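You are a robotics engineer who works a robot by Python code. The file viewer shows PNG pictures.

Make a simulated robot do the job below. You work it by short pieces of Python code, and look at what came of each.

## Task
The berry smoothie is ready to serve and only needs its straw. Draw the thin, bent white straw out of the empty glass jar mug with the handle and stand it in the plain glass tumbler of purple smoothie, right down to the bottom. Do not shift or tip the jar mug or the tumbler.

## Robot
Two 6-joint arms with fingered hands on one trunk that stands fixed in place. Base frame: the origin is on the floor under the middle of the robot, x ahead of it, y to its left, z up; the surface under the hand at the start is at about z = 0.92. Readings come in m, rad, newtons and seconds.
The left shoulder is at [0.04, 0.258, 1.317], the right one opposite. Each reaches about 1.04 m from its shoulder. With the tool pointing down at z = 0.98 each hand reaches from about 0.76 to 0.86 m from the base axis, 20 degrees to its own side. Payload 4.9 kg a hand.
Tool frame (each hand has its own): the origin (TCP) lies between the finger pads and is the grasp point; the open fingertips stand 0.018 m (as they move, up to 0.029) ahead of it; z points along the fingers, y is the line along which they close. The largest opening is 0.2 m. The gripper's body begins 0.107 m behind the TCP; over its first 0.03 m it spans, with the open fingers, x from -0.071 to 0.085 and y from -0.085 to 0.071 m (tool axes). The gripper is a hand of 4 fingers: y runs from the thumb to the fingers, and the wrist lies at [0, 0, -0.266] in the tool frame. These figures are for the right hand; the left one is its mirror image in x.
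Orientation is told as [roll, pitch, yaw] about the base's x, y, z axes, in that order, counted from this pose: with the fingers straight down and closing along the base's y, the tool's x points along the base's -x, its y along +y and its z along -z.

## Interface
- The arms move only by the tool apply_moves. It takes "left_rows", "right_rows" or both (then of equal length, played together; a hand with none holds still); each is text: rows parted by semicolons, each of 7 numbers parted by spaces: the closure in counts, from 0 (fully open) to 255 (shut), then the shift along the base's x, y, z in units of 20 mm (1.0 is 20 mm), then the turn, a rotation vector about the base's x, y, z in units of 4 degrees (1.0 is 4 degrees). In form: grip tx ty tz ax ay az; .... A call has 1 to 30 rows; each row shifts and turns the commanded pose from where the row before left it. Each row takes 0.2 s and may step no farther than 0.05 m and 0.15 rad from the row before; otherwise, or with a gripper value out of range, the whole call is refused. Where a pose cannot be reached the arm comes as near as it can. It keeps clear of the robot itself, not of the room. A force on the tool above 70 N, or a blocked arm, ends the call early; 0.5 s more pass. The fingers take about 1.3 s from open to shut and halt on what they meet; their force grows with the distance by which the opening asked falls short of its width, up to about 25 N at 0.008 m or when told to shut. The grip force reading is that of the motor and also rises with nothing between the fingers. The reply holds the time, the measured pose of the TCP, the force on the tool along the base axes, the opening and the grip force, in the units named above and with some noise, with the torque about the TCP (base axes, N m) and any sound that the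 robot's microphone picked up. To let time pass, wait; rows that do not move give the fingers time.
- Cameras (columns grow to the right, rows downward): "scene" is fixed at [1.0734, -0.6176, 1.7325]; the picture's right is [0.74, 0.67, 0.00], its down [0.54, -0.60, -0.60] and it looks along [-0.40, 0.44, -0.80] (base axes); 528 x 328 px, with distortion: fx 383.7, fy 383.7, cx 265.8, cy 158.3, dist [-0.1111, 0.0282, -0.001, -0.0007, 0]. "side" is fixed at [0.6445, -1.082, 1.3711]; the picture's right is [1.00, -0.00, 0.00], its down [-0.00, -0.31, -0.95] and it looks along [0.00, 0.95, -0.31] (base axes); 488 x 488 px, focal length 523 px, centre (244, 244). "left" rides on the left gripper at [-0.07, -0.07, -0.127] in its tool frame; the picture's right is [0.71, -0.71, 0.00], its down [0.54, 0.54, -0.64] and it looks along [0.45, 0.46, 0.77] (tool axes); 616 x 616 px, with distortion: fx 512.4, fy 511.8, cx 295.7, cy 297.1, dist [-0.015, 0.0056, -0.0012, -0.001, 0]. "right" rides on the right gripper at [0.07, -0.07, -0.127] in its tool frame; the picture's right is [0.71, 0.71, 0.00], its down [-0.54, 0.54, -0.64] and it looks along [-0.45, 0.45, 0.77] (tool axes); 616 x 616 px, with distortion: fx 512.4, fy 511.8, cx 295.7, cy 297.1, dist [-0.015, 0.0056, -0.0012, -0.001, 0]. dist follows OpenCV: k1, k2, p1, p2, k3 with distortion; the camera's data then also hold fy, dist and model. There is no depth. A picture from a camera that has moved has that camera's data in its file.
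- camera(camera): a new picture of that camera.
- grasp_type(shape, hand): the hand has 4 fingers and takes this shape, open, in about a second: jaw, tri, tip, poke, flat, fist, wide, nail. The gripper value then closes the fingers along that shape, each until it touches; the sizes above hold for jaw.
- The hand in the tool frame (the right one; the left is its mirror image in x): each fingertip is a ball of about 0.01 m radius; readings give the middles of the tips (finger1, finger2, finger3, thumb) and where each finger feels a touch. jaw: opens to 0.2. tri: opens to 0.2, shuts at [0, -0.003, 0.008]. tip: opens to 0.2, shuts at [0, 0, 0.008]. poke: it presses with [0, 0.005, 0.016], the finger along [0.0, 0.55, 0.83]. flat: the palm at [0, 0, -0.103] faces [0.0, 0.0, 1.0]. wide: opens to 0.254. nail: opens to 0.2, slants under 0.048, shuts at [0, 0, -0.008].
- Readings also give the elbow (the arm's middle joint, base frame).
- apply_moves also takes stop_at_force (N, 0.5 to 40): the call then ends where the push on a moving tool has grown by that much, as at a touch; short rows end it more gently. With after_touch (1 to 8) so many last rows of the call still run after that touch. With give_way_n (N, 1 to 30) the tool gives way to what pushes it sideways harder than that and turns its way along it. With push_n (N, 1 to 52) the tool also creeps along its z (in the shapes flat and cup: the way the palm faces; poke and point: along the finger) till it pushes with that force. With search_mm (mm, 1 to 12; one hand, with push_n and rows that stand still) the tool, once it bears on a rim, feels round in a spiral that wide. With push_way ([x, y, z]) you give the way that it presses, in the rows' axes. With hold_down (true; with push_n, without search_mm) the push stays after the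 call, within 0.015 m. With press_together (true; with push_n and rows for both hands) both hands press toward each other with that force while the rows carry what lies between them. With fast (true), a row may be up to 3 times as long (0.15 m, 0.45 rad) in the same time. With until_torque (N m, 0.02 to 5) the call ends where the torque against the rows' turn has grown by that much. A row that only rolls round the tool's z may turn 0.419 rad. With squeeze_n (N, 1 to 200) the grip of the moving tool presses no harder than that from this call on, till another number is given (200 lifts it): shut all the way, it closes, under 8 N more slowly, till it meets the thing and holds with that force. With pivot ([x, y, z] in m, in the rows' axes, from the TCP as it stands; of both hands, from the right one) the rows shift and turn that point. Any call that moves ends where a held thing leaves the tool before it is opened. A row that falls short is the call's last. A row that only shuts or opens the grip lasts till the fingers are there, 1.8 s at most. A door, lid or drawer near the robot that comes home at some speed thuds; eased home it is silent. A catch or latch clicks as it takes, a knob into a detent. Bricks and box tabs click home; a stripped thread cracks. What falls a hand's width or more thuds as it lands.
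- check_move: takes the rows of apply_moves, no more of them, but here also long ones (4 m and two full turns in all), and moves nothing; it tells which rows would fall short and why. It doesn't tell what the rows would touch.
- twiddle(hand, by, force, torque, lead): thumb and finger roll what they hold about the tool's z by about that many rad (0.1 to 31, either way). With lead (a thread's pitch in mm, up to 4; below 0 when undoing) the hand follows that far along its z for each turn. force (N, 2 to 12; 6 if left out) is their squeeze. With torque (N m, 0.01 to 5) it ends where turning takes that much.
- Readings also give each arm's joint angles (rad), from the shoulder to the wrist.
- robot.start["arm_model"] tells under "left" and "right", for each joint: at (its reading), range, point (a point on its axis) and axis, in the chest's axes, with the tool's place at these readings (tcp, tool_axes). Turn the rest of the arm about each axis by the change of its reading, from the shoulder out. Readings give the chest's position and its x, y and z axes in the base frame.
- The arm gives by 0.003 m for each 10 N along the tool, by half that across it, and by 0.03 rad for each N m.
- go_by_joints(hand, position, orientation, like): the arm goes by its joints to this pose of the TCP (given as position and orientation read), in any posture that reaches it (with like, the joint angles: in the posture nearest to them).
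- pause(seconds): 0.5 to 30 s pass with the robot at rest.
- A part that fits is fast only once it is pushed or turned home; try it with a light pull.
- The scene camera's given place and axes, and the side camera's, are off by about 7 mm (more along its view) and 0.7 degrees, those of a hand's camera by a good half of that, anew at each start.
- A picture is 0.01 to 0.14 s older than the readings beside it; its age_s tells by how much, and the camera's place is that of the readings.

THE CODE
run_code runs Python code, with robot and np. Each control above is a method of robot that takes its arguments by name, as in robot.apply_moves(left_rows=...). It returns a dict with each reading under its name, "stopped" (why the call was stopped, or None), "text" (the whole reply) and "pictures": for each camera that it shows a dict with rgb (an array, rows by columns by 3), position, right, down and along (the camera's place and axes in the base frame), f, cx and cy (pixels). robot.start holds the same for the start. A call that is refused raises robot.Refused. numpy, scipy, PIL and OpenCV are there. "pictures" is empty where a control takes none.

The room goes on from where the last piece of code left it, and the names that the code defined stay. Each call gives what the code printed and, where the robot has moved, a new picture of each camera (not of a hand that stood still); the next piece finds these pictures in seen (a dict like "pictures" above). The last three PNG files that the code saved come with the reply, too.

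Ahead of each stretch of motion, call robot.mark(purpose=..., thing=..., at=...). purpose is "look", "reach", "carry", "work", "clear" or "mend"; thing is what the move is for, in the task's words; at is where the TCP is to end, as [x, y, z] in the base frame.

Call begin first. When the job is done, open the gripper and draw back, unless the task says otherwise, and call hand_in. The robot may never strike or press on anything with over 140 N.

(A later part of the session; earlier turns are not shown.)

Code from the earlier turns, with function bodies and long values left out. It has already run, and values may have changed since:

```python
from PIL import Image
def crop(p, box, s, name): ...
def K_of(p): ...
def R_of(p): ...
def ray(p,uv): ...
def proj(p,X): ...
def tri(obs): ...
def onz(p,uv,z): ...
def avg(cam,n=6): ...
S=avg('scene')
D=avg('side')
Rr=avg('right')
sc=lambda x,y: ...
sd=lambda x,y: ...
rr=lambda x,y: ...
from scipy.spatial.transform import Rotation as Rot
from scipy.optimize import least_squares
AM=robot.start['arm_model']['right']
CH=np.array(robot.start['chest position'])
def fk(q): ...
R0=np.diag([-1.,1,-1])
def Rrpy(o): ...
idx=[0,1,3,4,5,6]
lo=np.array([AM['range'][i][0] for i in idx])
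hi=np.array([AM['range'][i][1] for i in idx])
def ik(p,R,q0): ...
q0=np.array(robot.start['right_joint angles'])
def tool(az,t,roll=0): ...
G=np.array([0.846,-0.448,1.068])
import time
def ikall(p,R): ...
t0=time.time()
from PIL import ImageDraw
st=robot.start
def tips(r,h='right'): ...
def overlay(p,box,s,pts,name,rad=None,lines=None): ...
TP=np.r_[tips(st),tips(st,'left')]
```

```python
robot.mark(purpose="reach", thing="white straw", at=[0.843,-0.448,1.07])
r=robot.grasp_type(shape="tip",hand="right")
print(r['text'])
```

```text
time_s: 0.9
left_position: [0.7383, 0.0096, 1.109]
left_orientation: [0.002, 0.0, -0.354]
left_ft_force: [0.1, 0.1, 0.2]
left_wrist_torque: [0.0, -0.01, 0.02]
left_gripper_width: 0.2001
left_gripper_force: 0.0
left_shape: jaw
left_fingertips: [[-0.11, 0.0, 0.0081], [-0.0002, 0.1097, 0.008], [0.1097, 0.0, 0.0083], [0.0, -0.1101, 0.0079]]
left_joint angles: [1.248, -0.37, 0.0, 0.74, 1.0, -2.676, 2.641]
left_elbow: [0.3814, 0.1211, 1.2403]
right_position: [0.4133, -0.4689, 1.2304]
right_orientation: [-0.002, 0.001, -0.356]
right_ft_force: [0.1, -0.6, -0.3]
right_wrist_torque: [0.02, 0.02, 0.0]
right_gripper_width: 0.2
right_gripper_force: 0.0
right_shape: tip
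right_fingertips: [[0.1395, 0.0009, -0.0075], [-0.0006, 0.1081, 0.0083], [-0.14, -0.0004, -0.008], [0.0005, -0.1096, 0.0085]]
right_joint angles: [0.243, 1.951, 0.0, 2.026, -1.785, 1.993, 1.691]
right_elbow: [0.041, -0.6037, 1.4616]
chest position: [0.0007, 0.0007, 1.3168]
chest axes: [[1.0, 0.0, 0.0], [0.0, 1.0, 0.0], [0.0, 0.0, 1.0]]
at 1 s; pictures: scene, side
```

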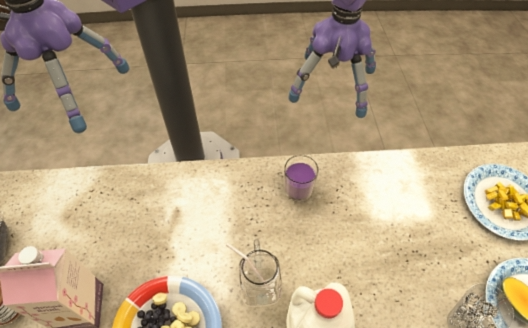

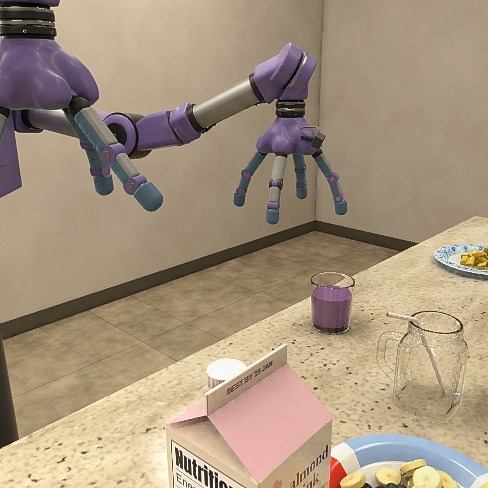

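```python
np.set_printoptions(precision=4,suppress=True,linewidth=170)
s3=lambda x,y:(x/3-.5,y/3-.5); d25=lambda x,y:(x/2.5-.5,y/2.5-.5)
print('carton ridge end',tri([(S,s3(147,793)),(D,d25(714,860))]))
print('carton corners',tri([(S,s3(193,748)),(D,d25(700,965))]), tri([(S,s3(172,903)),(D,d25(828,1046))]),tri([(S,s3(15,912)),(D,d25(645,1200))]))
print('plate edge',onz(S,s3(520,830),.94),onz(S,s3(400,878),.94),onz(S,s3(640,885),.94))
tipP=np.array([0.830,-0.4514,1.072]);bendP=np.array([0.8708,-0.4433,1.061]);footP=np.array([0.9378,-0.4274,0.928])
def gframe(az,t,d):
    z=tool(az,t)[:,2]; y=np.cross(d,z); y/=np.linalg.norm(y)
    if y[1]<0:y=-y
    return np.c_[np.cross(y,z),y,z]
d=(bendP-tipP)/np.linalg.norm(bendP-tipP)
qs=[0.8,0.5,0,1.2,-2.6,1.4,0.6]
for az in (15,20,25,30,35):
  for t in (46,50,54,58):
    Rg=gframe(az,t,d); g=tipP+0.016*d-0.005*Rg[:,2]
    q,e=ik(g,Rg,qs); q2,e2=ik(g-0.07*Rg[:,2],Rg,q); q3,e3=ik(g+[-.04,-.01,.15],Rg,q)
    print(az,t,'cross %.0f ytilt %.0f'%(np.degrees(np.arccos(Rg[:,2]@d)),np.degrees(np.arcsin(Rg[2,1]))),'j5 %.2f %.2f %.2f'%(q[4],q2[4],q3[4]),'e %.3f %.3f %.3f'%(e,e2,e3),'low',g+Rg@[.14,0,-.008],'up',g+Rg@[-.14,0,-.008],'cam',g+Rg@[.07,-.07,-.127])
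```

```text
carton ridge end (array([ 0.6763, -0.6909,  1.1592]), [0.0049, 0.0049])
carton corners (array([ 0.6611, -0.6684,  1.1172]), [0.0216, 0.0216]) (array([ 0.7103, -0.722 ,  1.1099]), [0.0066, 0.0066]) (array([ 0.6495, -0.7881,  1.1092]), [0.0067, 0.0067])
plate edge [ 0.7416 -0.5431  0.94  ] [ 0.7062 -0.6235  0.94  ] [ 0.8328 -0.5126  0.94  ]
15 46 cross 29 ytilt 5 j5 -2.86 -2.86 -2.86 e 0.026 0.000 0.080 low [ 0.7383 -0.4582  0.9771] up [ 0.934  -0.4434  1.1768] cam [ 0.7164 -0.5454  1.1031]
15 50 cross 25 ytilt 7 j5 -2.82 -2.75 -2.86 e 0.000 0.000 0.023 low [ 0.7442 -0.454   0.9702] up [ 0.9269 -0.448   1.1823] cam [ 0.7133 -0.5446  1.0918]
15 54 cross 21 ytilt 8 j5 -2.72 -2.63 -2.80 e 0.000 0.000 0.000 low [ 0.7504 -0.4486  0.964 ] up [ 0.9196 -0.4536  1.1871] cam [ 0.7107 -0.5432  1.0799]
15 58 cross 18 ytilt 10 j5 -2.63 -2.53 -2.70 e 0.000 0.000 0.000 low [ 0.7568 -0.4415  0.9587] up [ 0.9122 -0.461   1.1908] cam [ 0.7083 -0.5406  1.0673]
20 46 cross 30 ytilt 12 j5 -2.84 -2.79 -2.86 e 0.000 0.000 0.048 low [ 0.735  -0.4447  0.9807] up [ 0.9378 -0.4584  1.1732] cam [ 0.7147 -0.5452  1.0967]
20 50 cross 26 ytilt 15 j5 -2.74 -2.66 -2.84 e 0.000 0.000 0.000 low [ 0.7401 -0.4371  0.9751] up [ 0.9315 -0.4665  1.1774] cam [ 0.7108 -0.5428  1.0844]
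20 54 cross 23 ytilt 18 j5 -2.64 -2.54 -2.72 e 0.000 0.000 0.000 low [ 0.7455 -0.4275  0.971 ] up [ 0.9251 -0.4765  1.1801] cam [ 0.7072 -0.5388  1.0715]
20 58 cross 19 ytilt 23 j5 -2.54 -2.42 -2.60 e 0.000 0.000 0.000 low [ 0.751  -0.4151  0.969 ] up [ 0.9187 -0.4892  1.1806] cam [ 0.7036 -0.5325  1.058 ]
25 46 cross 31 ytilt 18 j5 -2.78 -2.73 -2.86 e 0.000 0.000 0.022 low [ 0.7315 -0.4333  0.9866] up [ 0.9419 -0.4714  1.1673] cam [ 0.7136 -0.545   1.0922]
25 50 cross 28 ytilt 22 j5 -2.68 -2.59 -2.78 e 0.000 0.000 0.000 low [ 0.736  -0.4233  0.9829] up [ 0.9363 -0.4818  1.1697] cam [ 0.7092 -0.5411  1.0797]
25 54 cross 25 ytilt 27 j5 -2.57 -2.46 -2.65 e 0.000 0.000 0.000 low [ 0.7408 -0.4114  0.9813] up [ 0.9305 -0.4943  1.1698] cam [ 0.7049 -0.5352  1.067 ]
25 58 cross 21 ytilt 33 j5 -2.46 -2.33 -2.53 e 0.000 0.000 0.000 low [ 0.7457 -0.3969  0.983 ] up [ 0.9247 -0.5092  1.1666] cam [ 0.7005 -0.5266  1.0543]
30 46 cross 33 ytilt 24 j5 -2.74 -2.69 -2.86 e 0.000 0.000 0.005 low [ 0.728  -0.4244  0.994 ] up [ 0.9461 -0.4818  1.1599] cam [ 0.7134 -0.5452  1.0896]
30 50 cross 30 ytilt 28 j5 -2.63 -2.55 -2.74 e 0.000 0.000 0.000 low [ 0.732  -0.4133  0.9922] up [ 0.9411 -0.4934  1.1603] cam [ 0.7085 -0.5404  1.0774]
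30 54 cross 27 ytilt 34 j5 -2.52 -2.41 -2.61 e 0.000 0.000 0.000 low [ 0.7362 -0.4006  0.993 ] up [ 0.9359 -0.5067  1.1581] cam [ 0.7039 -0.5335  1.0654]
30 58 cross 24 ytilt 40 j5 -2.40 -2.28 -2.48 e 0.000 0.000 0.000 low [ 0.7407 -0.3863  0.9973] up [ 0.9306 -0.5215  1.1523] cam [ 0.6993 -0.5242  1.0541]
35 46 cross 36 ytilt 29 j5 -2.72 -2.68 -2.86 e 0.000 0.000 0.000 low [ 0.7246 -0.4182  1.0023] up [ 0.9505 -0.4893  1.1516] cam [ 0.714  -0.5463  1.0885]
35 50 cross 33 ytilt 34 j5 -2.60 -2.54 -2.72 e 0.000 0.000 0.000 low [ 0.728  -0.4069  1.0021] up [ 0.946  -0.5013  1.1504] cam [ 0.709  -0.5411  1.0769]
35 54 cross 30 ytilt 39 j5 -2.49 -2.40 -2.59 e 0.000 0.000 0.000 low [ 0.7317 -0.3946  1.0046] up [ 0.9414 -0.5142  1.1465] cam [ 0.7042 -0.534   1.0659]
35 58 cross 28 ytilt 45 j5 -2.37 -2.26 -2.45 e 0.000 0.000 0.000 low [ 0.7357 -0.3815  1.0103] up [ 0.9366 -0.5279  1.1393] cam [ 0.6995 -0.525   1.0558]
at 1 s; pictures: none, as the robot has not moved
```

```python
def pose(r): return np.array(r['right_position']),Rrpy(r['right_orientation'])
def rows_from(p0,R0_,poses,grips):
    out=[];p,R=p0,R0_
    for (pn,Rn),g in zip(poses,grips):
        dp=(pn-p)/.02; dr=np.degrees(Rot.from_matrix(Rn@R.T).as_rotvec())/4
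        out.append("%d %.4f %.4f %.4f %.4f %.4f %.4f"%(round(g),*dp,*dr)); p,R=pn,Rn
    return "; ".join(out)
def slerp(Ra,Rb,s): return Rot.from_rotvec(Rot.from_matrix(Rb@Ra.T).as_rotvec()*s).as_matrix()@Ra
def bez(pts,s):
    pts=[np.array(x,float) for x in pts]
    while len(pts)>1: pts=[a*(1-s)+b*s for a,b in zip(pts[:-1],pts[1:])]
    return pts[0]
def ease(n,k=.6):
    s=np.arange(1,n+1)/n; return (1-k)*s+k*(.5-.5*np.cos(np.pi*s))
def sim(poses,q,show=True):
    for p,R in poses:
        q,e=ik(p,R,q); pts=fk(q)[2]
        if show: print(p.round(3),'q',q[idx].round(2),'e%.3f'%e,'elb',pts[3].round(2),'wr',pts[5].round(2),'low',(p+R@[.14,0,-.008]).round(2),'up',(p+R@[-.14,0,-.008]).round(2),'cam',(p+R@[.07,-.07,-.127]).round(2))
    return q
Rg=gframe(22,52,d); g=tipP+0.016*d-0.005*Rg[:,2]
pre=g-0.06*Rg[:,2]
p0,Rs=pose(r)
n=16
poses=[(bez([p0,p0+[.12,.02,0],pre-0.08*Rg[:,2],pre],s),slerp(Rs,Rg,min(1,s*1.05))) for s in ease(n)]
grips=np.minimum(208,np.linspace(0,260,n+1)[1:])
rowsA=rows_from(p0,Rs,poses,grips)
q=sim(poses,np.array(r['right_joint angles']))
print(robot.check_move(right_rows=rowsA)['text'])
Rz=lambda a:Rot.from_euler('z',a,degrees=True).as_matrix()
for a in (20,30,40,50):
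    Rp=Rz(a)@Rg; off=Rz(a)@(g-footP)
    print(a); sim([(np.array([.803,-.188,z])+off,Rp) for z in (1.04,.93)],q)
```

```text
[ 0.425 -0.467  1.23 ] q [ 0.21  1.99  2.02 -1.72  1.9   1.71] e0.000 elb [ 0.04 -0.6   1.47] wr [ 0.42 -0.47  1.5 ] low [ 0.29 -0.42  1.23] up [ 0.56 -0.51  1.24] cam [ 0.33 -0.51  1.35]
[ 0.441 -0.465  1.229] q [ 0.18  2.04  2.   -1.64  1.79  1.73] e0.000 elb [ 0.04 -0.59  1.49] wr [ 0.42 -0.47  1.49] low [ 0.31 -0.42  1.23] up [ 0.57 -0.51  1.25] cam [ 0.34 -0.51  1.35]
[ 0.462 -0.464  1.227] q [ 0.14  2.08  1.98 -1.56  1.66  1.75] e0.000 elb [ 0.05 -0.58  1.5 ] wr [ 0.43 -0.47  1.49] low [ 0.33 -0.42  1.22] up [ 0.59 -0.51  1.25] cam [ 0.36 -0.51  1.34]
[ 0.488 -0.463  1.223] q [ 0.08  2.13  1.95 -1.48  1.51  1.76] e0.000 elb [ 0.06 -0.57  1.52] wr [ 0.44 -0.48  1.48] low [ 0.36 -0.42  1.21] up [ 0.62 -0.51  1.25] cam [ 0.38 -0.51  1.33]
[ 0.519 -0.464  1.217] q [ 0.01  2.17  1.91 -1.38  1.36  1.75] e0.000 elb [ 0.07 -0.57  1.53] wr [ 0.46 -0.48  1.48] low [ 0.39 -0.42  1.2 ] up [ 0.65 -0.5   1.25] cam [ 0.41 -0.52  1.32]
[ 0.554 -0.465  1.209] q [-0.07  2.21  1.87 -1.28  1.19  1.74] e0.000 elb [ 0.09 -0.56  1.54] wr [ 0.47 -0.49  1.46] low [ 0.42 -0.43  1.18] up [ 0.68 -0.5   1.25] cam [ 0.44 -0.52  1.3 ]
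[ 0.591 -0.467  1.199] q [-0.16  2.26  1.81 -1.15  1.02  1.7 ] e0.000 elb [ 0.11 -0.55  1.55] wr [ 0.49 -0.5   1.44] low [ 0.46 -0.43  1.16] up [ 0.72 -0.5   1.25] cam [ 0.47 -0.53  1.28]
[ 0.629 -0.47   1.188] q [-0.25  2.3   1.75 -1.    0.85  1.64] e0.000 elb [ 0.13 -0.54  1.55] wr [ 0.51 -0.51  1.42] low [ 0.5  -0.44  1.14] up [ 0.75 -0.5   1.25] cam [ 0.5  -0.54  1.26]
[ 0.665 -0.472  1.175] q [-0.35  2.34  1.69 -0.81  0.7   1.52] e0.000 elb [ 0.16 -0.53  1.55] wr [ 0.53 -0.52  1.4 ] low [ 0.54 -0.44  1.12] up [ 0.78 -0.5   1.25] cam [ 0.53 -0.54  1.23]
[ 0.698 -0.474  1.162] q [-0.45  2.37  1.63 -0.57  0.57  1.35] e0.000 elb [ 0.19 -0.52  1.54] wr [ 0.55 -0.53  1.38] low [ 0.58 -0.45  1.1 ] up [ 0.81 -0.5   1.24] cam [ 0.56 -0.55  1.21]
[ 0.727 -0.475  1.149] q [-0.54  2.4   1.56 -0.28  0.48  1.11] e0.000 elb [ 0.21 -0.51  1.53] wr [ 0.56 -0.53  1.35] low [ 0.61 -0.45  1.07] up [ 0.83 -0.5   1.24] cam [ 0.59 -0.56  1.18]
[ 0.751 -0.475  1.138] q [-0.63  2.42  1.51  0.04  0.44  0.82] e0.000 elb [ 0.23 -0.5   1.53] wr [ 0.58 -0.54  1.33] low [ 0.64 -0.45  1.06] up [ 0.85 -0.5   1.23] cam [ 0.62 -0.56  1.16]
[ 0.769 -0.474  1.127] q [-0.7   2.44  1.47  0.34  0.43  0.53] e0.000 elb [ 0.25 -0.5   1.51] wr [ 0.59 -0.54  1.31] low [ 0.66 -0.45  1.04] up [ 0.86 -0.5   1.23] cam [ 0.63 -0.56  1.14]
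[ 0.783 -0.472  1.119] q [-0.75  2.46  1.44  0.58  0.44  0.29] e0.000 elb [ 0.26 -0.49  1.51] wr [ 0.59 -0.55  1.29] low [ 0.68 -0.45  1.03] up [ 0.87 -0.5   1.22] cam [ 0.65 -0.56  1.13]
[ 0.792 -0.47   1.113] q [-0.79  2.47  1.41  0.71  0.46  0.17] e0.000 elb [ 0.27 -0.49  1.5 ] wr [ 0.6  -0.55  1.28] low [ 0.69 -0.45  1.02] up [ 0.88 -0.5   1.22] cam [ 0.66 -0.56  1.12]
[ 0.798 -0.468  1.108] q [-0.82  2.49  1.39  0.74  0.47  0.15] e0.000 elb [ 0.28 -0.48  1.5 ] wr [ 0.6  -0.55  1.27] low [ 0.7  -0.44  1.01] up [ 0.89 -0.5   1.21] cam [ 0.66 -0.56  1.11]
every row is in reach
right fingertips at the last pose, as now bent (base frame): [[0.696, -0.444, 1.013], [0.792, -0.363, 1.14], [0.885, -0.496, 1.212], [0.813, -0.568, 1.066]]
20
[ 0.72  -0.242  1.183] q [-0.57  2.57  1.83  1.13  0.65 -0.48] e0.284 elb [ 0.24 -0.46  1.56] wr [ 0.54 -0.42  1.3 ] low [ 0.62 -0.25  1.09] up [ 0.81 -0.24  1.29] cam [ 0.63 -0.37  1.19]
[ 0.72  -0.242  1.073] q [-0.8   2.57  1.79  1.31  0.77 -0.81] e0.363 elb [ 0.29 -0.46  1.51] wr [ 0.53 -0.43  1.19] low [ 0.62 -0.25  0.98] up [ 0.81 -0.24  1.18] cam [ 0.63 -0.37  1.08]
30
[ 0.731 -0.256  1.183] q [-0.63  2.57  1.71  0.91  0.78 -0.42] e0.274 elb [ 0.25 -0.46  1.55] wr [ 0.56 -0.45  1.3 ] low [ 0.63 -0.29  1.09] up [ 0.82 -0.24  1.29] cam [ 0.66 -0.4   1.19]
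[ 0.731 -0.256  1.073] q [-0.84  2.57  1.69  1.13  0.84 -0.75] e0.351 elb [ 0.3  -0.46  1.5 ] wr [ 0.55 -0.45  1.19] low [ 0.63 -0.29  0.98] up [ 0.82 -0.24  1.18] cam [ 0.66 -0.4   1.08]
40
[ 0.744 -0.267  1.183] q [-0.69  2.57  1.6   0.79  0.93 -0.46] e0.328 elb [ 0.27 -0.46  1.54] wr [ 0.58 -0.47  1.3 ] low [ 0.65 -0.31  1.09] up [ 0.83 -0.23  1.29] cam [ 0.7  -0.42  1.19]
[ 0.744 -0.267  1.073] q [-0.89  2.57  1.59  0.99  0.93 -0.74] e0.404 elb [ 0.3  -0.46  1.49] wr [ 0.57 -0.47  1.19] low [ 0.65 -0.31  0.98] up [ 0.83 -0.23  1.18] cam [ 0.7  -0.42  1.08]
50
[ 0.758 -0.276  1.183] q [-0.75  2.57  1.5   0.73  1.05 -0.55] e0.433 elb [ 0.28 -0.46  1.52] wr [ 0.6  -0.49  1.29] low [ 0.68 -0.34  1.09] up [ 0.84 -0.23  1.29] cam [ 0.74 -0.44  1.19]
[ 0.758 -0.276  1.073] q [-0.93  2.57  1.5   0.9   1.02 -0.79] e0.512 elb [ 0.31 -0.46  1.48] wr [ 0.59 -0.49  1.19] low [ 0.68 -0.34  0.98] up [ 0.84 -0.23  1.18] cam [ 0.74 -0.44  1.08]
at 1 s; pictures: scene, side
```

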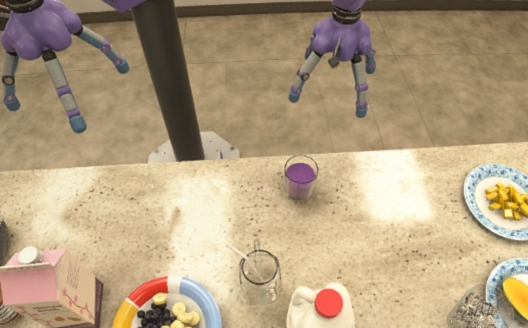

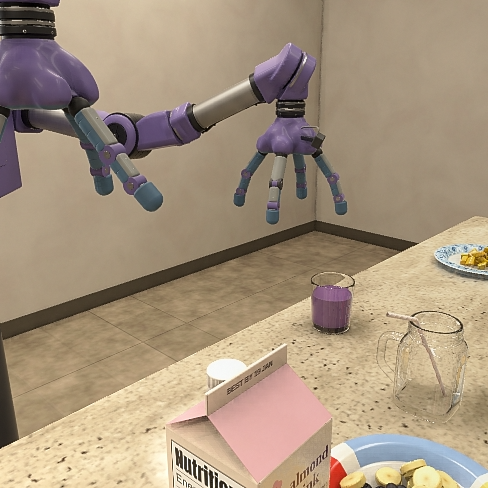

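```python
qn=np.array(r['right_joint angles'])
HP=np.array([[.14,0,-.008],[-.14,0,-.008],[0,.11,.008],[0,-.11,.008],[.07,-.07,-.127],[.1,0,-.06],[-.1,0,-.06],[0,.1,-.05],[0,-.1,-.05],[0,0,-.15],[0,0,-.266]])
cart=np.array([[.676,-.691,1.16],[.643,-.723,1.16],[.61,-.755,1.16],[.71,-.722,1.11],[.642,-.66,1.11],[.61,-.69,1.11],[.58,-.725,1.11],[.62,-.70,1.15],[.642,-.66,1.05],[.642,-.66,1.0],[.58,-.725,1.05]])
def jl(qa,qb,show=False):
    pa=fk(qa)[0];pb=fk(qb)[0];u=(pb-pa)/np.linalg.norm(pb-pa);dev=0;cl=9;zm=9;zl=9
    for s in np.linspace(0,1,21):
        p,R,pts=fk(qa+(qb-qa)*s);H=p+HP@R.T
        dev=max(dev,np.linalg.norm(np.cross(p-pa,u)));c=np.linalg.norm(H[:,None]-cart[None],axis=2).min();cl=min(cl,c);zm=min(zm,p[2]);zl=min(zl,H[:,2].min())
        if show: print('%.2f'%s,p.round(3),'z',R[:,2].round(2),'elb',pts[3].round(2),'wr',pts[5].round(2),'cl %.3f low %.3f'%(c,H[:,2].min()))
    return 'dev %.3f carton %.3f zmin %.3f lowest %.3f'%(dev,cl,zm,zl)
for back,up in ((.06,0),(.12,0),(.18,0),(.18,.04),(.24,0)):
    pp=g-back*Rg[:,2]+[0,0,up]
    for seed in ([0.6,0.5,0,1.4,-2.5,1.3,0.6],[0.6,0.5,0,1.4,1.2,-1.3,-1.6]):
        qb,e=ik(pp,Rg,seed); print(back,up,pp.round(3),qb[idx].round(2),'%.3f'%e,jl(qn,qb))
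qb,e=ik(g-.12*Rg[:,2],Rg,[0.6,0.5,0,1.4,-2.5,1.3,0.6]); jl(qn,qb,True)
for a in (20,30,40,50,60):
    Rp=Rz(a)@Rg; off=Rz(a)@(g-footP)
    print(a); sim([(np.array([.803,-.188,z])+off,Rp) for z in (1.04,.93)],qb)
```

```text
0.06 0 [ 0.798 -0.468  1.108] [ 0.66  0.65  1.39 -2.58  1.5   1.11] 0.000 dev 0.081 carton 0.039 zmin 1.108 lowest 1.013
0.06 0 [ 0.798 -0.468  1.108] [ 0.66  0.65  1.39  1.43 -1.5  -1.16] 0.000 dev 0.392 carton 0.066 zmin 1.108 lowest 1.013
0.12 0 [ 0.754 -0.485  1.145] [ 0.58  0.81  1.53 -2.45  1.52  1.2 ] 0.000 dev 0.050 carton 0.052 zmin 1.145 lowest 1.050
0.12 0 [ 0.754 -0.485  1.145] [ 0.58  0.81  1.53  1.58 -1.52 -1.06] 0.000 dev 0.375 carton 0.058 zmin 1.145 lowest 1.050
0.18 0 [ 0.71  -0.503  1.182] [ 0.49  1.02  1.63 -2.24  1.45  1.3 ] 0.000 dev 0.022 carton 0.068 zmin 1.182 lowest 1.087
0.18 0 [ 0.71  -0.503  1.182] [ 0.49  1.02  1.63  1.73 -1.45 -1.01] 0.000 dev 0.354 carton 0.066 zmin 1.182 lowest 1.087
0.18 0.04 [ 0.71  -0.503  1.222] [ 0.6   1.    1.62 -2.31  1.58  1.27] 0.000 dev 0.026 carton 0.080 zmin 1.222 lowest 1.127
0.18 0.04 [ 0.71  -0.503  1.222] [ 0.6   1.    1.62  1.76 -1.58 -0.94] 0.000 dev 0.352 carton 0.083 zmin 1.222 lowest 1.127
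0.24 0 [ 0.666 -0.521  1.219] [ 0.3   1.38  1.72 -1.83  1.19  1.42] 0.000 dev 0.007 carton 0.072 zmin 1.219 lowest 1.124
0.24 0 [ 0.666 -0.521  1.219] [ 0.3   1.38  1.72  1.97 -1.19 -1.07] 0.000 dev 0.322 carton 0.065 zmin 1.219 lowest 1.124
0.00 [ 0.413 -0.469  1.23 ] z [ 0. -0. -1.] elb [ 0.04 -0.6   1.46] wr [ 0.41 -0.47  1.5 ] cl 0.215 low 1.222
0.05 [ 0.432 -0.475  1.229] z [ 0.06  0.03 -1.  ] elb [ 0.04 -0.61  1.44] wr [ 0.42 -0.48  1.49] cl 0.208 low 1.216
0.10 [ 0.45  -0.482  1.228] z [ 0.12  0.05 -0.99] elb [ 0.05 -0.62  1.42] wr [ 0.42 -0.5   1.49] cl 0.203 low 1.211
0.15 [ 0.468 -0.488  1.227] z [ 0.17  0.07 -0.98] elb [ 0.05 -0.62  1.4 ] wr [ 0.42 -0.51  1.49] cl 0.200 low 1.206
0.20 [ 0.486 -0.494  1.225] z [ 0.23  0.1  -0.97] elb [ 0.05 -0.63  1.38] wr [ 0.43 -0.52  1.48] cl 0.196 low 1.200
0.25 [ 0.503 -0.5    1.223] z [ 0.28  0.12 -0.95] elb [ 0.06 -0.63  1.36] wr [ 0.43 -0.53  1.48] cl 0.175 low 1.195
0.30 [ 0.521 -0.505  1.221] z [ 0.33  0.14 -0.94] elb [ 0.07 -0.63  1.34] wr [ 0.43 -0.54  1.47] cl 0.154 low 1.189
0.35 [ 0.538 -0.51   1.218] z [ 0.37  0.16 -0.92] elb [ 0.07 -0.63  1.32] wr [ 0.44 -0.55  1.46] cl 0.135 low 1.180
0.40 [ 0.555 -0.514  1.215] z [ 0.41  0.18 -0.89] elb [ 0.08 -0.63  1.3 ] wr [ 0.45 -0.56  1.45] cl 0.117 low 1.171
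0.45 [ 0.572 -0.518  1.212] z [ 0.45  0.19 -0.87] elb [ 0.09 -0.63  1.28] wr [ 0.45 -0.57  1.44] cl 0.100 low 1.161
0.50 [ 0.589 -0.521  1.208] z [ 0.49  0.21 -0.85] elb [ 0.1  -0.62  1.27] wr [ 0.46 -0.58  1.43] cl 0.087 low 1.152
0.55 [ 0.606 -0.523  1.203] z [ 0.53  0.22 -0.82] elb [ 0.11 -0.62  1.25] wr [ 0.47 -0.58  1.42] cl 0.075 low 1.142
0.60 [ 0.623 -0.524  1.198] z [ 0.56  0.23 -0.8 ] elb [ 0.12 -0.61  1.23] wr [ 0.47 -0.59  1.41] cl 0.062 low 1.132
0.65 [ 0.639 -0.524  1.193] z [ 0.59  0.24 -0.77] elb [ 0.13 -0.61  1.21] wr [ 0.48 -0.59  1.4 ] cl 0.053 low 1.122
0.70 [ 0.656 -0.523  1.187] z [ 0.62  0.25 -0.75] elb [ 0.14 -0.6   1.2 ] wr [ 0.49 -0.59  1.39] cl 0.052 low 1.112
0.75 [ 0.672 -0.521  1.18 ] z [ 0.64  0.26 -0.72] elb [ 0.15 -0.59  1.18] wr [ 0.5  -0.59  1.37] cl 0.059 low 1.101
0.80 [ 0.689 -0.517  1.174] z [ 0.66  0.27 -0.7 ] elb [ 0.16 -0.58  1.17] wr [ 0.51 -0.59  1.36] cl 0.071 low 1.091
0.85 [ 0.705 -0.511  1.167] z [ 0.68  0.28 -0.68] elb [ 0.17 -0.57  1.15] wr [ 0.52 -0.58  1.35] cl 0.072 low 1.081
0.90 [ 0.722 -0.504  1.159] z [ 0.7   0.28 -0.66] elb [ 0.19 -0.55  1.14] wr [ 0.54 -0.58  1.33] cl 0.080 low 1.070
0.95 [ 0.738 -0.496  1.152] z [ 0.72  0.29 -0.63] elb [ 0.2  -0.54  1.13] wr [ 0.55 -0.57  1.32] cl 0.094 low 1.060
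1.00 [ 0.754 -0.485  1.145] z [ 0.73  0.3  -0.62] elb [ 0.21 -0.53  1.12] wr [ 0.56 -0.56  1.31] cl 0.096 low 1.050
20
[ 0.72  -0.242  1.183] q [ 0.67  0.39  1.77 -2.84  1.97  0.97] e0.000 elb [ 0.28 -0.4   1.07] wr [ 0.56 -0.38  1.35] low [ 0.62 -0.25  1.09] up [ 0.81 -0.24  1.29] cam [ 0.63 -0.37  1.19]
[ 0.72  -0.242  1.073] q [ 0.47  0.38  1.75 -2.74  1.72  0.97] e0.000 elb [ 0.23 -0.4   1.02] wr [ 0.56 -0.38  1.24] low [ 0.62 -0.25  0.98] up [ 0.81 -0.24  1.18] cam [ 0.63 -0.37  1.08]
30
[ 0.731 -0.256  1.183] q [ 0.75  0.43  1.6  -2.72  2.02  0.75] e0.000 elb [ 0.3  -0.41  1.09] wr [ 0.6  -0.42  1.35] low [ 0.63 -0.29  1.09] up [ 0.82 -0.24  1.29] cam [ 0.66 -0.4   1.19]
[ 0.731 -0.256  1.073] q [ 0.57  0.42  1.58 -2.62  1.8   0.72] e0.000 elb [ 0.25 -0.41  1.05] wr [ 0.6  -0.42  1.24] low [ 0.63 -0.29  0.98] up [ 0.82 -0.24  1.18] cam [ 0.66 -0.4   1.08]
40
[ 0.744 -0.267  1.183] q [ 0.86  0.42  1.38 -2.71  2.14  0.46] e0.000 elb [ 0.32 -0.41  1.12] wr [ 0.65 -0.45  1.35] low [ 0.65 -0.31  1.09] up [ 0.83 -0.23  1.29] cam [ 0.7  -0.42  1.19]
[ 0.744 -0.267  1.073] q [ 0.69  0.41  1.36 -2.6   1.95  0.43] e0.000 elb [ 0.28 -0.41  1.07] wr [ 0.65 -0.45  1.24] low [ 0.65 -0.31  0.98] up [ 0.83 -0.23  1.18] cam [ 0.7  -0.42  1.08]
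50
[ 0.758 -0.276  1.183] q [ 1.    0.39  1.12 -2.8   2.31  0.12] e0.000 elb [ 0.35 -0.4   1.16] wr [ 0.69 -0.48  1.35] low [ 0.68 -0.34  1.09] up [ 0.84 -0.23  1.29] cam [ 0.74 -0.44  1.19]
[ 0.758 -0.276  1.073] q [ 0.85  0.38  1.09 -2.69  2.12  0.1 ] e0.000 elb [ 0.32 -0.4   1.11] wr [ 0.69 -0.48  1.24] low [ 0.68 -0.34  0.98] up [ 0.84 -0.23  1.18] cam [ 0.74 -0.44  1.08]
60
[ 0.774 -0.283  1.183] q [ 1.15  0.36  0.83 -2.86  2.39 -0.18] e0.061 elb [ 0.37 -0.39  1.2 ] wr [ 0.73 -0.5   1.34] low [ 0.7  -0.36  1.09] up [ 0.84 -0.22  1.29] cam [ 0.79 -0.44  1.19]
[ 0.774 -0.283  1.073] q [ 1.07  0.34  0.71 -2.86  2.27 -0.27] e0.002 elb [ 0.37 -0.38  1.18] wr [ 0.74 -0.49  1.24] low [ 0.7  -0.36  0.98] up [ 0.84 -0.22  1.18] cam [ 0.79 -0.44  1.08]
at 1 s; pictures: none, as the robot has not moved
```

```python
def rpy(R): return Rot.from_matrix(R@R0.T).as_euler('xyz')
pp=g-.125*Rg[:,2]+[0,.02,.02]
qb,e=ik(pp,Rg,[0.6,0.7,0,1.5,-2.5,1.4,1.1]); print(pp,qb,e,jl(qn,qb),rpy(Rg))
robot.mark(purpose="reach", thing="white straw", at=[float(x) for x in g.round(3)])
r=robot.go_by_joints(hand="right",position=[float(x) for x in pp],orientation=[float(x) for x in rpy(Rg)],like=[float(x) for x in qb])
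print('\n'.join(l for l in r['text'].split('\n') if not l.startswith('left')))
```

```text
[ 0.7502 -0.4668  1.1679] [ 0.6102  0.7936  0.      1.576  -2.5071  1.5794  1.2267] 1.375372929608425e-13 dev 0.048 carton 0.066 zmin 1.168 lowest 1.073 [ 0.4996 -0.7934 -0.2695]
time_s: 5.2
right_position: [0.7495, -0.467, 1.1684]
right_orientation: [0.497, -0.796, -0.268]
right_ft_force: [-0.7, -0.5, 0.2]
right_wrist_torque: [0.01, 0.01, -0.03]
right_gripper_width: 0.1996
right_gripper_force: 0.2
right_shape: tip
right_fingertips: [[0.1457, -0.0005, -0.0134], [-0.0006, 0.1081, 0.0083], [-0.1453, -0.0003, -0.0123], [0.0005, -0.1096, 0.0085]]
right_joint angles: [-0.553, 2.353, 0.0, 1.578, 0.253, 0.374, 0.559]
right_elbow: [0.2058, -0.522, 1.524]
chest position: [0.0006, 0.0008, 1.3168]
chest axes: [[1.0, 0.0, 0.0001], [0.0, 1.0, -0.0001], [-0.0001, 0.0001, 1.0]]
at 5 s; pictures: scene, right, side
```

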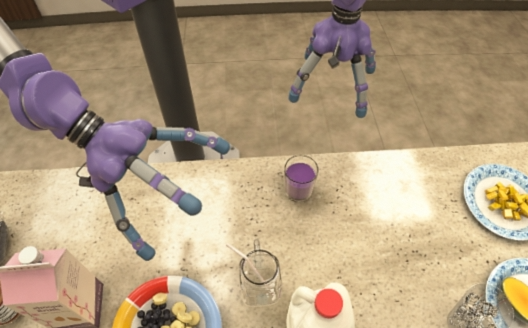

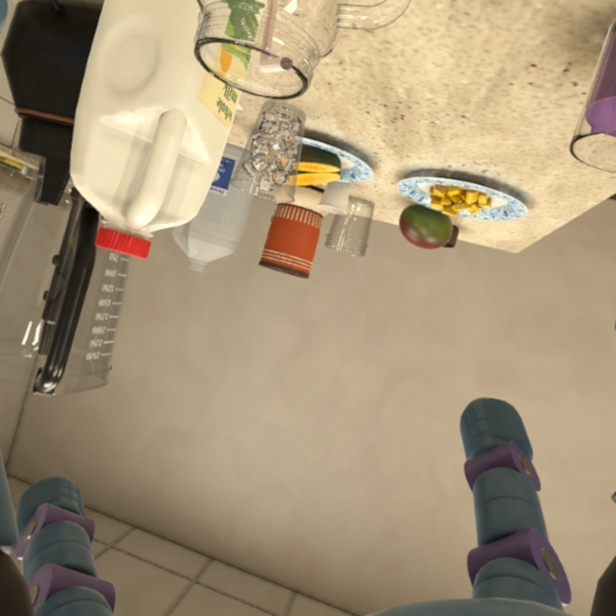

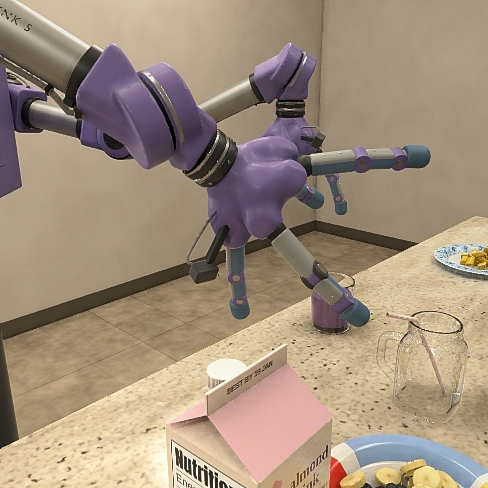

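```python
print(r['stopped'], [k for k in r.keys()])
qn2=np.array(r['right_joint angles']); p0,Rs=pose(r)
print(fk(qn2)[0]-p0, jl(qn,qn2))
S1=avg('scene');D1=avg('side');H1=avg('right'); r1=r
def chk(poses,p0,Rs,grip=0):
    t=robot.check_move(right_rows=rows_from(p0,Rs,poses,[grip]*len(poses)))
    return t['text']
lift=g+[-.04,-.01,.15]
Rp=Rz(30)@Rg; off=Rz(30)@(g-footP)
print(chk([(g,Rg),(lift,Rg)],p0,Rs))
print(chk([(g,Rg),(lift,Rg),(np.array([.803,-.188,1.04])+off,Rp)],p0,Rs))
print(chk([(g,Rg),(lift,Rg),(np.array([.803,-.188,1.04])+off,Rp),(np.array([.803,-.188,.93])+off,Rp)],p0,Rs))
```

```text
None ['stopped', 'text', 'time_s', 'left_position', 'left_orientation', 'left_ft_force', 'left_wrist_torque', 'left_gripper_width', 'left_gripper_force', 'left_shape', 'left_fingertips', 'left_joint angles', 'left_elbow', 'right_position', 'right_orientation', 'right_ft_force', 'right_wrist_torque', 'right_gripper_width', 'right_gripper_force', 'right_shape', 'right_fingertips', 'right_joint angles', 'right_elbow', 'chest position', 'chest axes', 'pictures']
[0.0015 0.0016 0.0004] dev 0.089 carton 0.125 zmin 1.169 lowest 1.074
right hand would fall short: row 1, 2 (row 1: joint 2 at its end (1 is at the shoulder); short by 0.035 m and 0.0 rad; another posture of the arm reaches the last pose)
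right fingertips at the last pose, as now bent (base frame): [[0.694, -0.436, 1.125], [0.798, -0.355, 1.253], [0.892, -0.491, 1.332], [0.818, -0.56, 1.178]]
right hand would fall short: row 1, 2, 3 (row 1: joint 2 at its end (1 is at the shoulder); short by 0.035 m and 0.0 rad; another posture of the arm reaches the last pose)
right fingertips at the last pose, as now bent (base frame): [[0.626, -0.289, 1.087], [0.675, -0.167, 1.215], [0.825, -0.238, 1.294], [0.796, -0.334, 1.14]]
right hand would fall short: row 1, 2, 3, 4 (row 1: joint 2 at its end (1 is at the shoulder); short by 0.035 m and 0.0 rad; another posture of the arm reaches the last pose)
right fingertips at the last pose, as now bent (base frame): [[0.626, -0.289, 0.977], [0.675, -0.167, 1.105], [0.825, -0.238, 1.184], [0.796, -0.334, 1.03]]
at 5 s; pictures: scene, side
```

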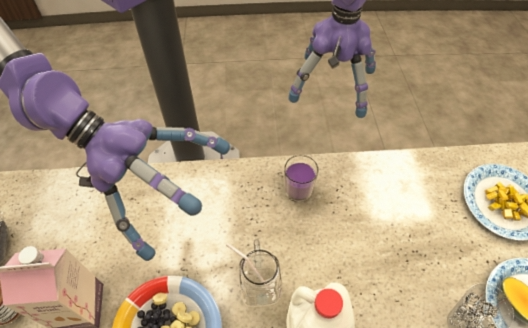

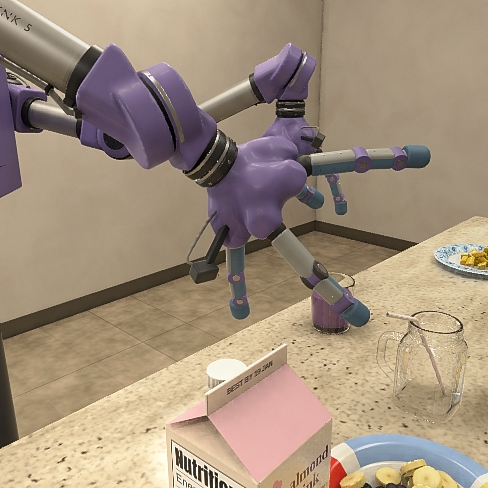

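```python
jar=np.array([[.83,-.451,1.072],[.87,-.443,1.06],[.9,-.405,1.055],[.9,-.475,1.055],[.85,-.385,1.02],[.98,-.435,1.13],[1.02,-.44,1.18],[.803,-.225,1.015],[.765,-.19,1.015]])
def jl2(qa,qb,show=False):
    pa=fk(qa)[0];pb=fk(qb)[0];u=(pb-pa);dev=0;cl=9;cj=9;zm=9;zl=9;ln=0;pl=pa
    for s in np.linspace(0,1,21):
        p,R,pts=fk(qa+(qb-qa)*s);H=p+HP@R.T
        k=np.clip((p-pa)@u/max(u@u,1e-9),0,1)
        dev=max(dev,np.linalg.norm(p-pa-k*u));c=np.linalg.norm(H[:,None]-cart[None],axis=2).min();cl=min(cl,c);zm=min(zm,p[2]);zl=min(zl,H[:,2].min())
        c2=np.linalg.norm(H[:,None]-jar[None],axis=2).min();cj=min(cj,c2);ln+=np.linalg.norm(p-pl);pl=p
        if show: print('%.2f'%s,p.round(3),'z',R[:,2].round(2),'elb',pts[3].round(2),'wr',pts[5].round(2),'cl %.3f jar %.3f low %.3f'%(c,c2,H[:,2].min()))
    return 'dev %.3f carton %.3f jar %.3f zmin %.3f lowest %.3f len %.2f'%(dev,cl,cj,zm,zl,ln)
for pp in ([.75,-.467,1.168],[.78,-.44,1.16],[.76,-.40,1.18],[.78,-.42,1.2],[.76,-.38,1.22],[.72,-.36,1.22],[.79,-.44,1.13]):
    pp=np.array(pp);print(pp)
    for q in ikall(pp,Rg)+[ik(pp,Rg,qn2)[0]]:
        print('   ',q[idx].round(2),'%.3f'%np.linalg.norm(fk(q)[0]-pp),jl2(qn2,q))
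jl2(qn2,ik(np.array([.78,-.42,1.2]),Rg,qb)[0],True)
```

```text
[ 0.75  -0.467  1.168]
    [ 0.61  0.79  1.58 -2.51  1.58  1.23] 0.000 dev 0.118 carton 0.051 jar 0.142 zmin 1.148 lowest 1.051 len 0.28
    [ 0.61  0.79  1.58  1.57 -1.58 -0.98] 0.000 dev 0.302 carton 0.013 jar 0.129 zmin 1.148 lowest 1.052 len 0.69
    [-0.55  2.35  1.58  0.24  0.38  0.56] 0.000 dev 0.000 carton 0.123 jar 0.142 zmin 1.168 lowest 1.073 len 0.00
[ 0.78 -0.44  1.16]
    [ 0.68  0.66  1.52 -2.65  1.62  1.18] 0.000 dev 0.124 carton 0.040 jar 0.106 zmin 1.132 lowest 1.034 len 0.34
    [ 0.68  0.66  1.52  1.46 -1.62 -0.99] 0.000 dev 0.321 carton 0.013 jar 0.104 zmin 1.131 lowest 1.035 len 0.77
    [-0.65  2.48  1.52  0.56  0.4   0.36] 0.000 dev 0.001 carton 0.125 jar 0.106 zmin 1.160 lowest 1.065 len 0.04
[ 0.76 -0.4   1.18]
    [ 0.66  0.64  1.65 -2.73  1.7   1.25] 0.000 dev 0.115 carton 0.057 jar 0.099 zmin 1.132 lowest 1.036 len 0.33
    [ 0.66  0.64  1.65  1.45 -1.7  -0.85] 0.000 dev 0.283 carton 0.013 jar 0.099 zmin 1.142 lowest 1.046 len 0.72
    [-0.56  2.51  1.65  0.57  0.3   0.42] 0.000 dev 0.002 carton 0.125 jar 0.099 zmin 1.169 lowest 1.074 len 0.07
[ 0.78 -0.42  1.2 ]
    [ 0.75  0.62  1.55 -2.75  1.74  1.18] 0.000 dev 0.122 carton 0.051 jar 0.116 zmin 1.152 lowest 1.053 len 0.35
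    [ 0.75  0.62  1.55  1.46 -1.74 -0.9 ] 0.000 dev 0.321 carton 0.003 jar 0.116 zmin 1.157 lowest 1.061 len 0.79
    [-0.58  2.52  1.55  0.45  0.4   0.52] 0.000 dev 0.002 carton 0.125 jar 0.116 zmin 1.169 lowest 1.074 len 0.06
[ 0.76 -0.38  1.22]
    [ 0.74  0.58  1.67 -2.84  1.83  1.23] 0.000 dev 0.117 carton 0.070 jar 0.115 zmin 1.147 lowest 1.052 len 0.35
    [ 0.74  0.58  1.67  1.45 -1.83 -0.76] 0.000 dev 0.289 carton 0.012 jar 0.123 zmin 1.165 lowest 1.068 len 0.74
    [-0.49  2.56  1.67  0.45  0.32  0.6 ] 0.000 dev 0.003 carton 0.125 jar 0.120 zmin 1.169 lowest 1.074 len 0.10
[ 0.72 -0.36  1.22]
    [ 0.65  0.64  1.83 -2.8   1.84  1.33] 0.000 dev 0.128 carton 0.094 jar 0.130 zmin 1.139 lowest 1.050 len 0.33
    [ 0.65  0.64  1.83  1.5  -1.84 -0.65] 0.000 dev 0.242 carton 0.014 jar 0.142 zmin 1.167 lowest 1.071 len 0.65
    [-0.38  2.5   1.83  0.27  0.21  0.79] 0.000 dev 0.005 carton 0.125 jar 0.125 zmin 1.169 lowest 1.074 len 0.12
[ 0.79 -0.44  1.13]
    [ 0.66  0.63  1.48 -2.65  1.56  1.17] 0.000 dev 0.129 carton 0.029 jar 0.094 zmin 1.110 lowest 1.012 len 0.37
    [ 0.66  0.63  1.48  1.42 -1.56 -1.05] 0.000 dev 0.326 carton 0.010 jar 0.076 zmin 1.105 lowest 1.010 len 0.80
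    [-0.74  2.51  1.48  0.74  0.41  0.19] 0.000 dev 0.001 carton 0.124 jar 0.094 zmin 1.130 lowest 1.035 len 0.06
0.00 [ 0.751 -0.465  1.169] z [ 0.73  0.29 -0.61] elb [ 0.21 -0.52  1.52] wr [ 0.56 -0.54  1.33] cl 0.125 jar 0.142 low 1.074
0.05 [ 0.738 -0.478  1.187] z [ 0.74  0.33 -0.59] elb [ 0.18 -0.54  1.51] wr [ 0.54 -0.57  1.34] cl 0.112 jar 0.162 low 1.090
0.10 [ 0.724 -0.49   1.2  ] z [ 0.73  0.37 -0.57] elb [ 0.16 -0.56  1.5 ] wr [ 0.53 -0.59  1.35] cl 0.101 jar 0.179 low 1.101
0.15 [ 0.709 -0.501  1.209] z [ 0.73  0.4  -0.55] elb [ 0.14 -0.58  1.48] wr [ 0.51 -0.61  1.36] cl 0.091 jar 0.195 low 1.109
0.20 [ 0.695 -0.51   1.214] z [ 0.72  0.43 -0.54] elb [ 0.12 -0.6   1.46] wr [ 0.5  -0.63  1.36] cl 0.082 jar 0.208 low 1.112
0.25 [ 0.682 -0.518  1.215] z [ 0.72  0.45 -0.53] elb [ 0.1  -0.61  1.43] wr [ 0.49 -0.64  1.36] cl 0.075 jar 0.218 low 1.112
0.30 [ 0.671 -0.525  1.212] z [ 0.71  0.47 -0.52] elb [ 0.09 -0.62  1.41] wr [ 0.48 -0.65  1.35] cl 0.069 jar 0.226 low 1.109
0.35 [ 0.662 -0.53   1.207] z [ 0.7   0.48 -0.52] elb [ 0.08 -0.62  1.38] wr [ 0.48 -0.66  1.35] cl 0.064 jar 0.231 low 1.104
0.40 [ 0.656 -0.533  1.2  ] z [ 0.69  0.49 -0.53] elb [ 0.07 -0.63  1.35] wr [ 0.47 -0.66  1.34] cl 0.059 jar 0.233 low 1.096
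0.45 [ 0.653 -0.534  1.191] z [ 0.69  0.5  -0.53] elb [ 0.07 -0.63  1.32] wr [ 0.47 -0.67  1.33] cl 0.055 jar 0.232 low 1.088
0.50 [ 0.653 -0.534  1.182] z [ 0.68  0.49 -0.54] elb [ 0.08 -0.63  1.29] wr [ 0.47 -0.67  1.33] cl 0.052 jar 0.229 low 1.079
0.55 [ 0.657 -0.532  1.172] z [ 0.68  0.49 -0.55] elb [ 0.08 -0.63  1.26] wr [ 0.48 -0.66  1.32] cl 0.051 jar 0.224 low 1.070
0.60 [ 0.663 -0.528  1.164] z [ 0.68  0.48 -0.56] elb [ 0.09 -0.62  1.23] wr [ 0.48 -0.65  1.31] cl 0.053 jar 0.216 low 1.063
0.65 [ 0.673 -0.521  1.158] z [ 0.68  0.46 -0.57] elb [ 0.11 -0.61  1.21] wr [ 0.49 -0.64  1.31] cl 0.058 jar 0.206 low 1.057
0.70 [ 0.685 -0.513  1.153] z [ 0.68  0.45 -0.58] elb [ 0.13 -0.6   1.18] wr [ 0.5  -0.63  1.31] cl 0.066 jar 0.193 low 1.054
0.75 [ 0.699 -0.503  1.152] z [ 0.69  0.43 -0.59] elb [ 0.15 -0.58  1.16] wr [ 0.52 -0.62  1.31] cl 0.079 jar 0.179 low 1.053
0.80 [ 0.715 -0.49   1.154] z [ 0.69  0.4  -0.6 ] elb [ 0.17 -0.56  1.15] wr [ 0.53 -0.6   1.31] cl 0.088 jar 0.164 low 1.056
0.85 [ 0.731 -0.476  1.159] z [ 0.7   0.38 -0.61] elb [ 0.19 -0.54  1.13] wr [ 0.55 -0.58  1.32] cl 0.100 jar 0.148 low 1.062
0.90 [ 0.748 -0.459  1.169] z [ 0.71  0.35 -0.61] elb [ 0.22 -0.52  1.12] wr [ 0.56 -0.55  1.33] cl 0.119 jar 0.133 low 1.072
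0.95 [ 0.765 -0.44   1.182] z [ 0.72  0.32 -0.61] elb [ 0.25 -0.5   1.12] wr [ 0.57 -0.53  1.35] cl 0.146 jar 0.122 low 1.087
1.00 [ 0.78 -0.42  1.2 ] z [ 0.73  0.3  -0.62] elb [ 0.27 -0.47  1.12] wr [ 0.59 -0.5   1.36] cl 0.177 jar 0.116 low 1.105
at 5 s; pictures: none, as the robot has not moved
```

```python
crop(H1,(180,0,420,120),7,'a.png')
TP1=tips(r1)
overlay(S1,(120,120,300,290),6,TP1,'b.png',.01)
overlay(D1,(210,130,450,340),5,TP1,'c.png',.01)
print(proj(H1,[tipP,bendP,footP]),proj(Rr,[tipP,bendP,footP]))
```

```text
[[282.1514  65.0604]
 [260.052   69.0418]
 [284.8124 -91.3969]] [[141.7212 480.2245]
 [142.4041 490.6558]
 [163.8675 427.1827]]
at 5 s; pictures: a.png, b.png, c.png
```

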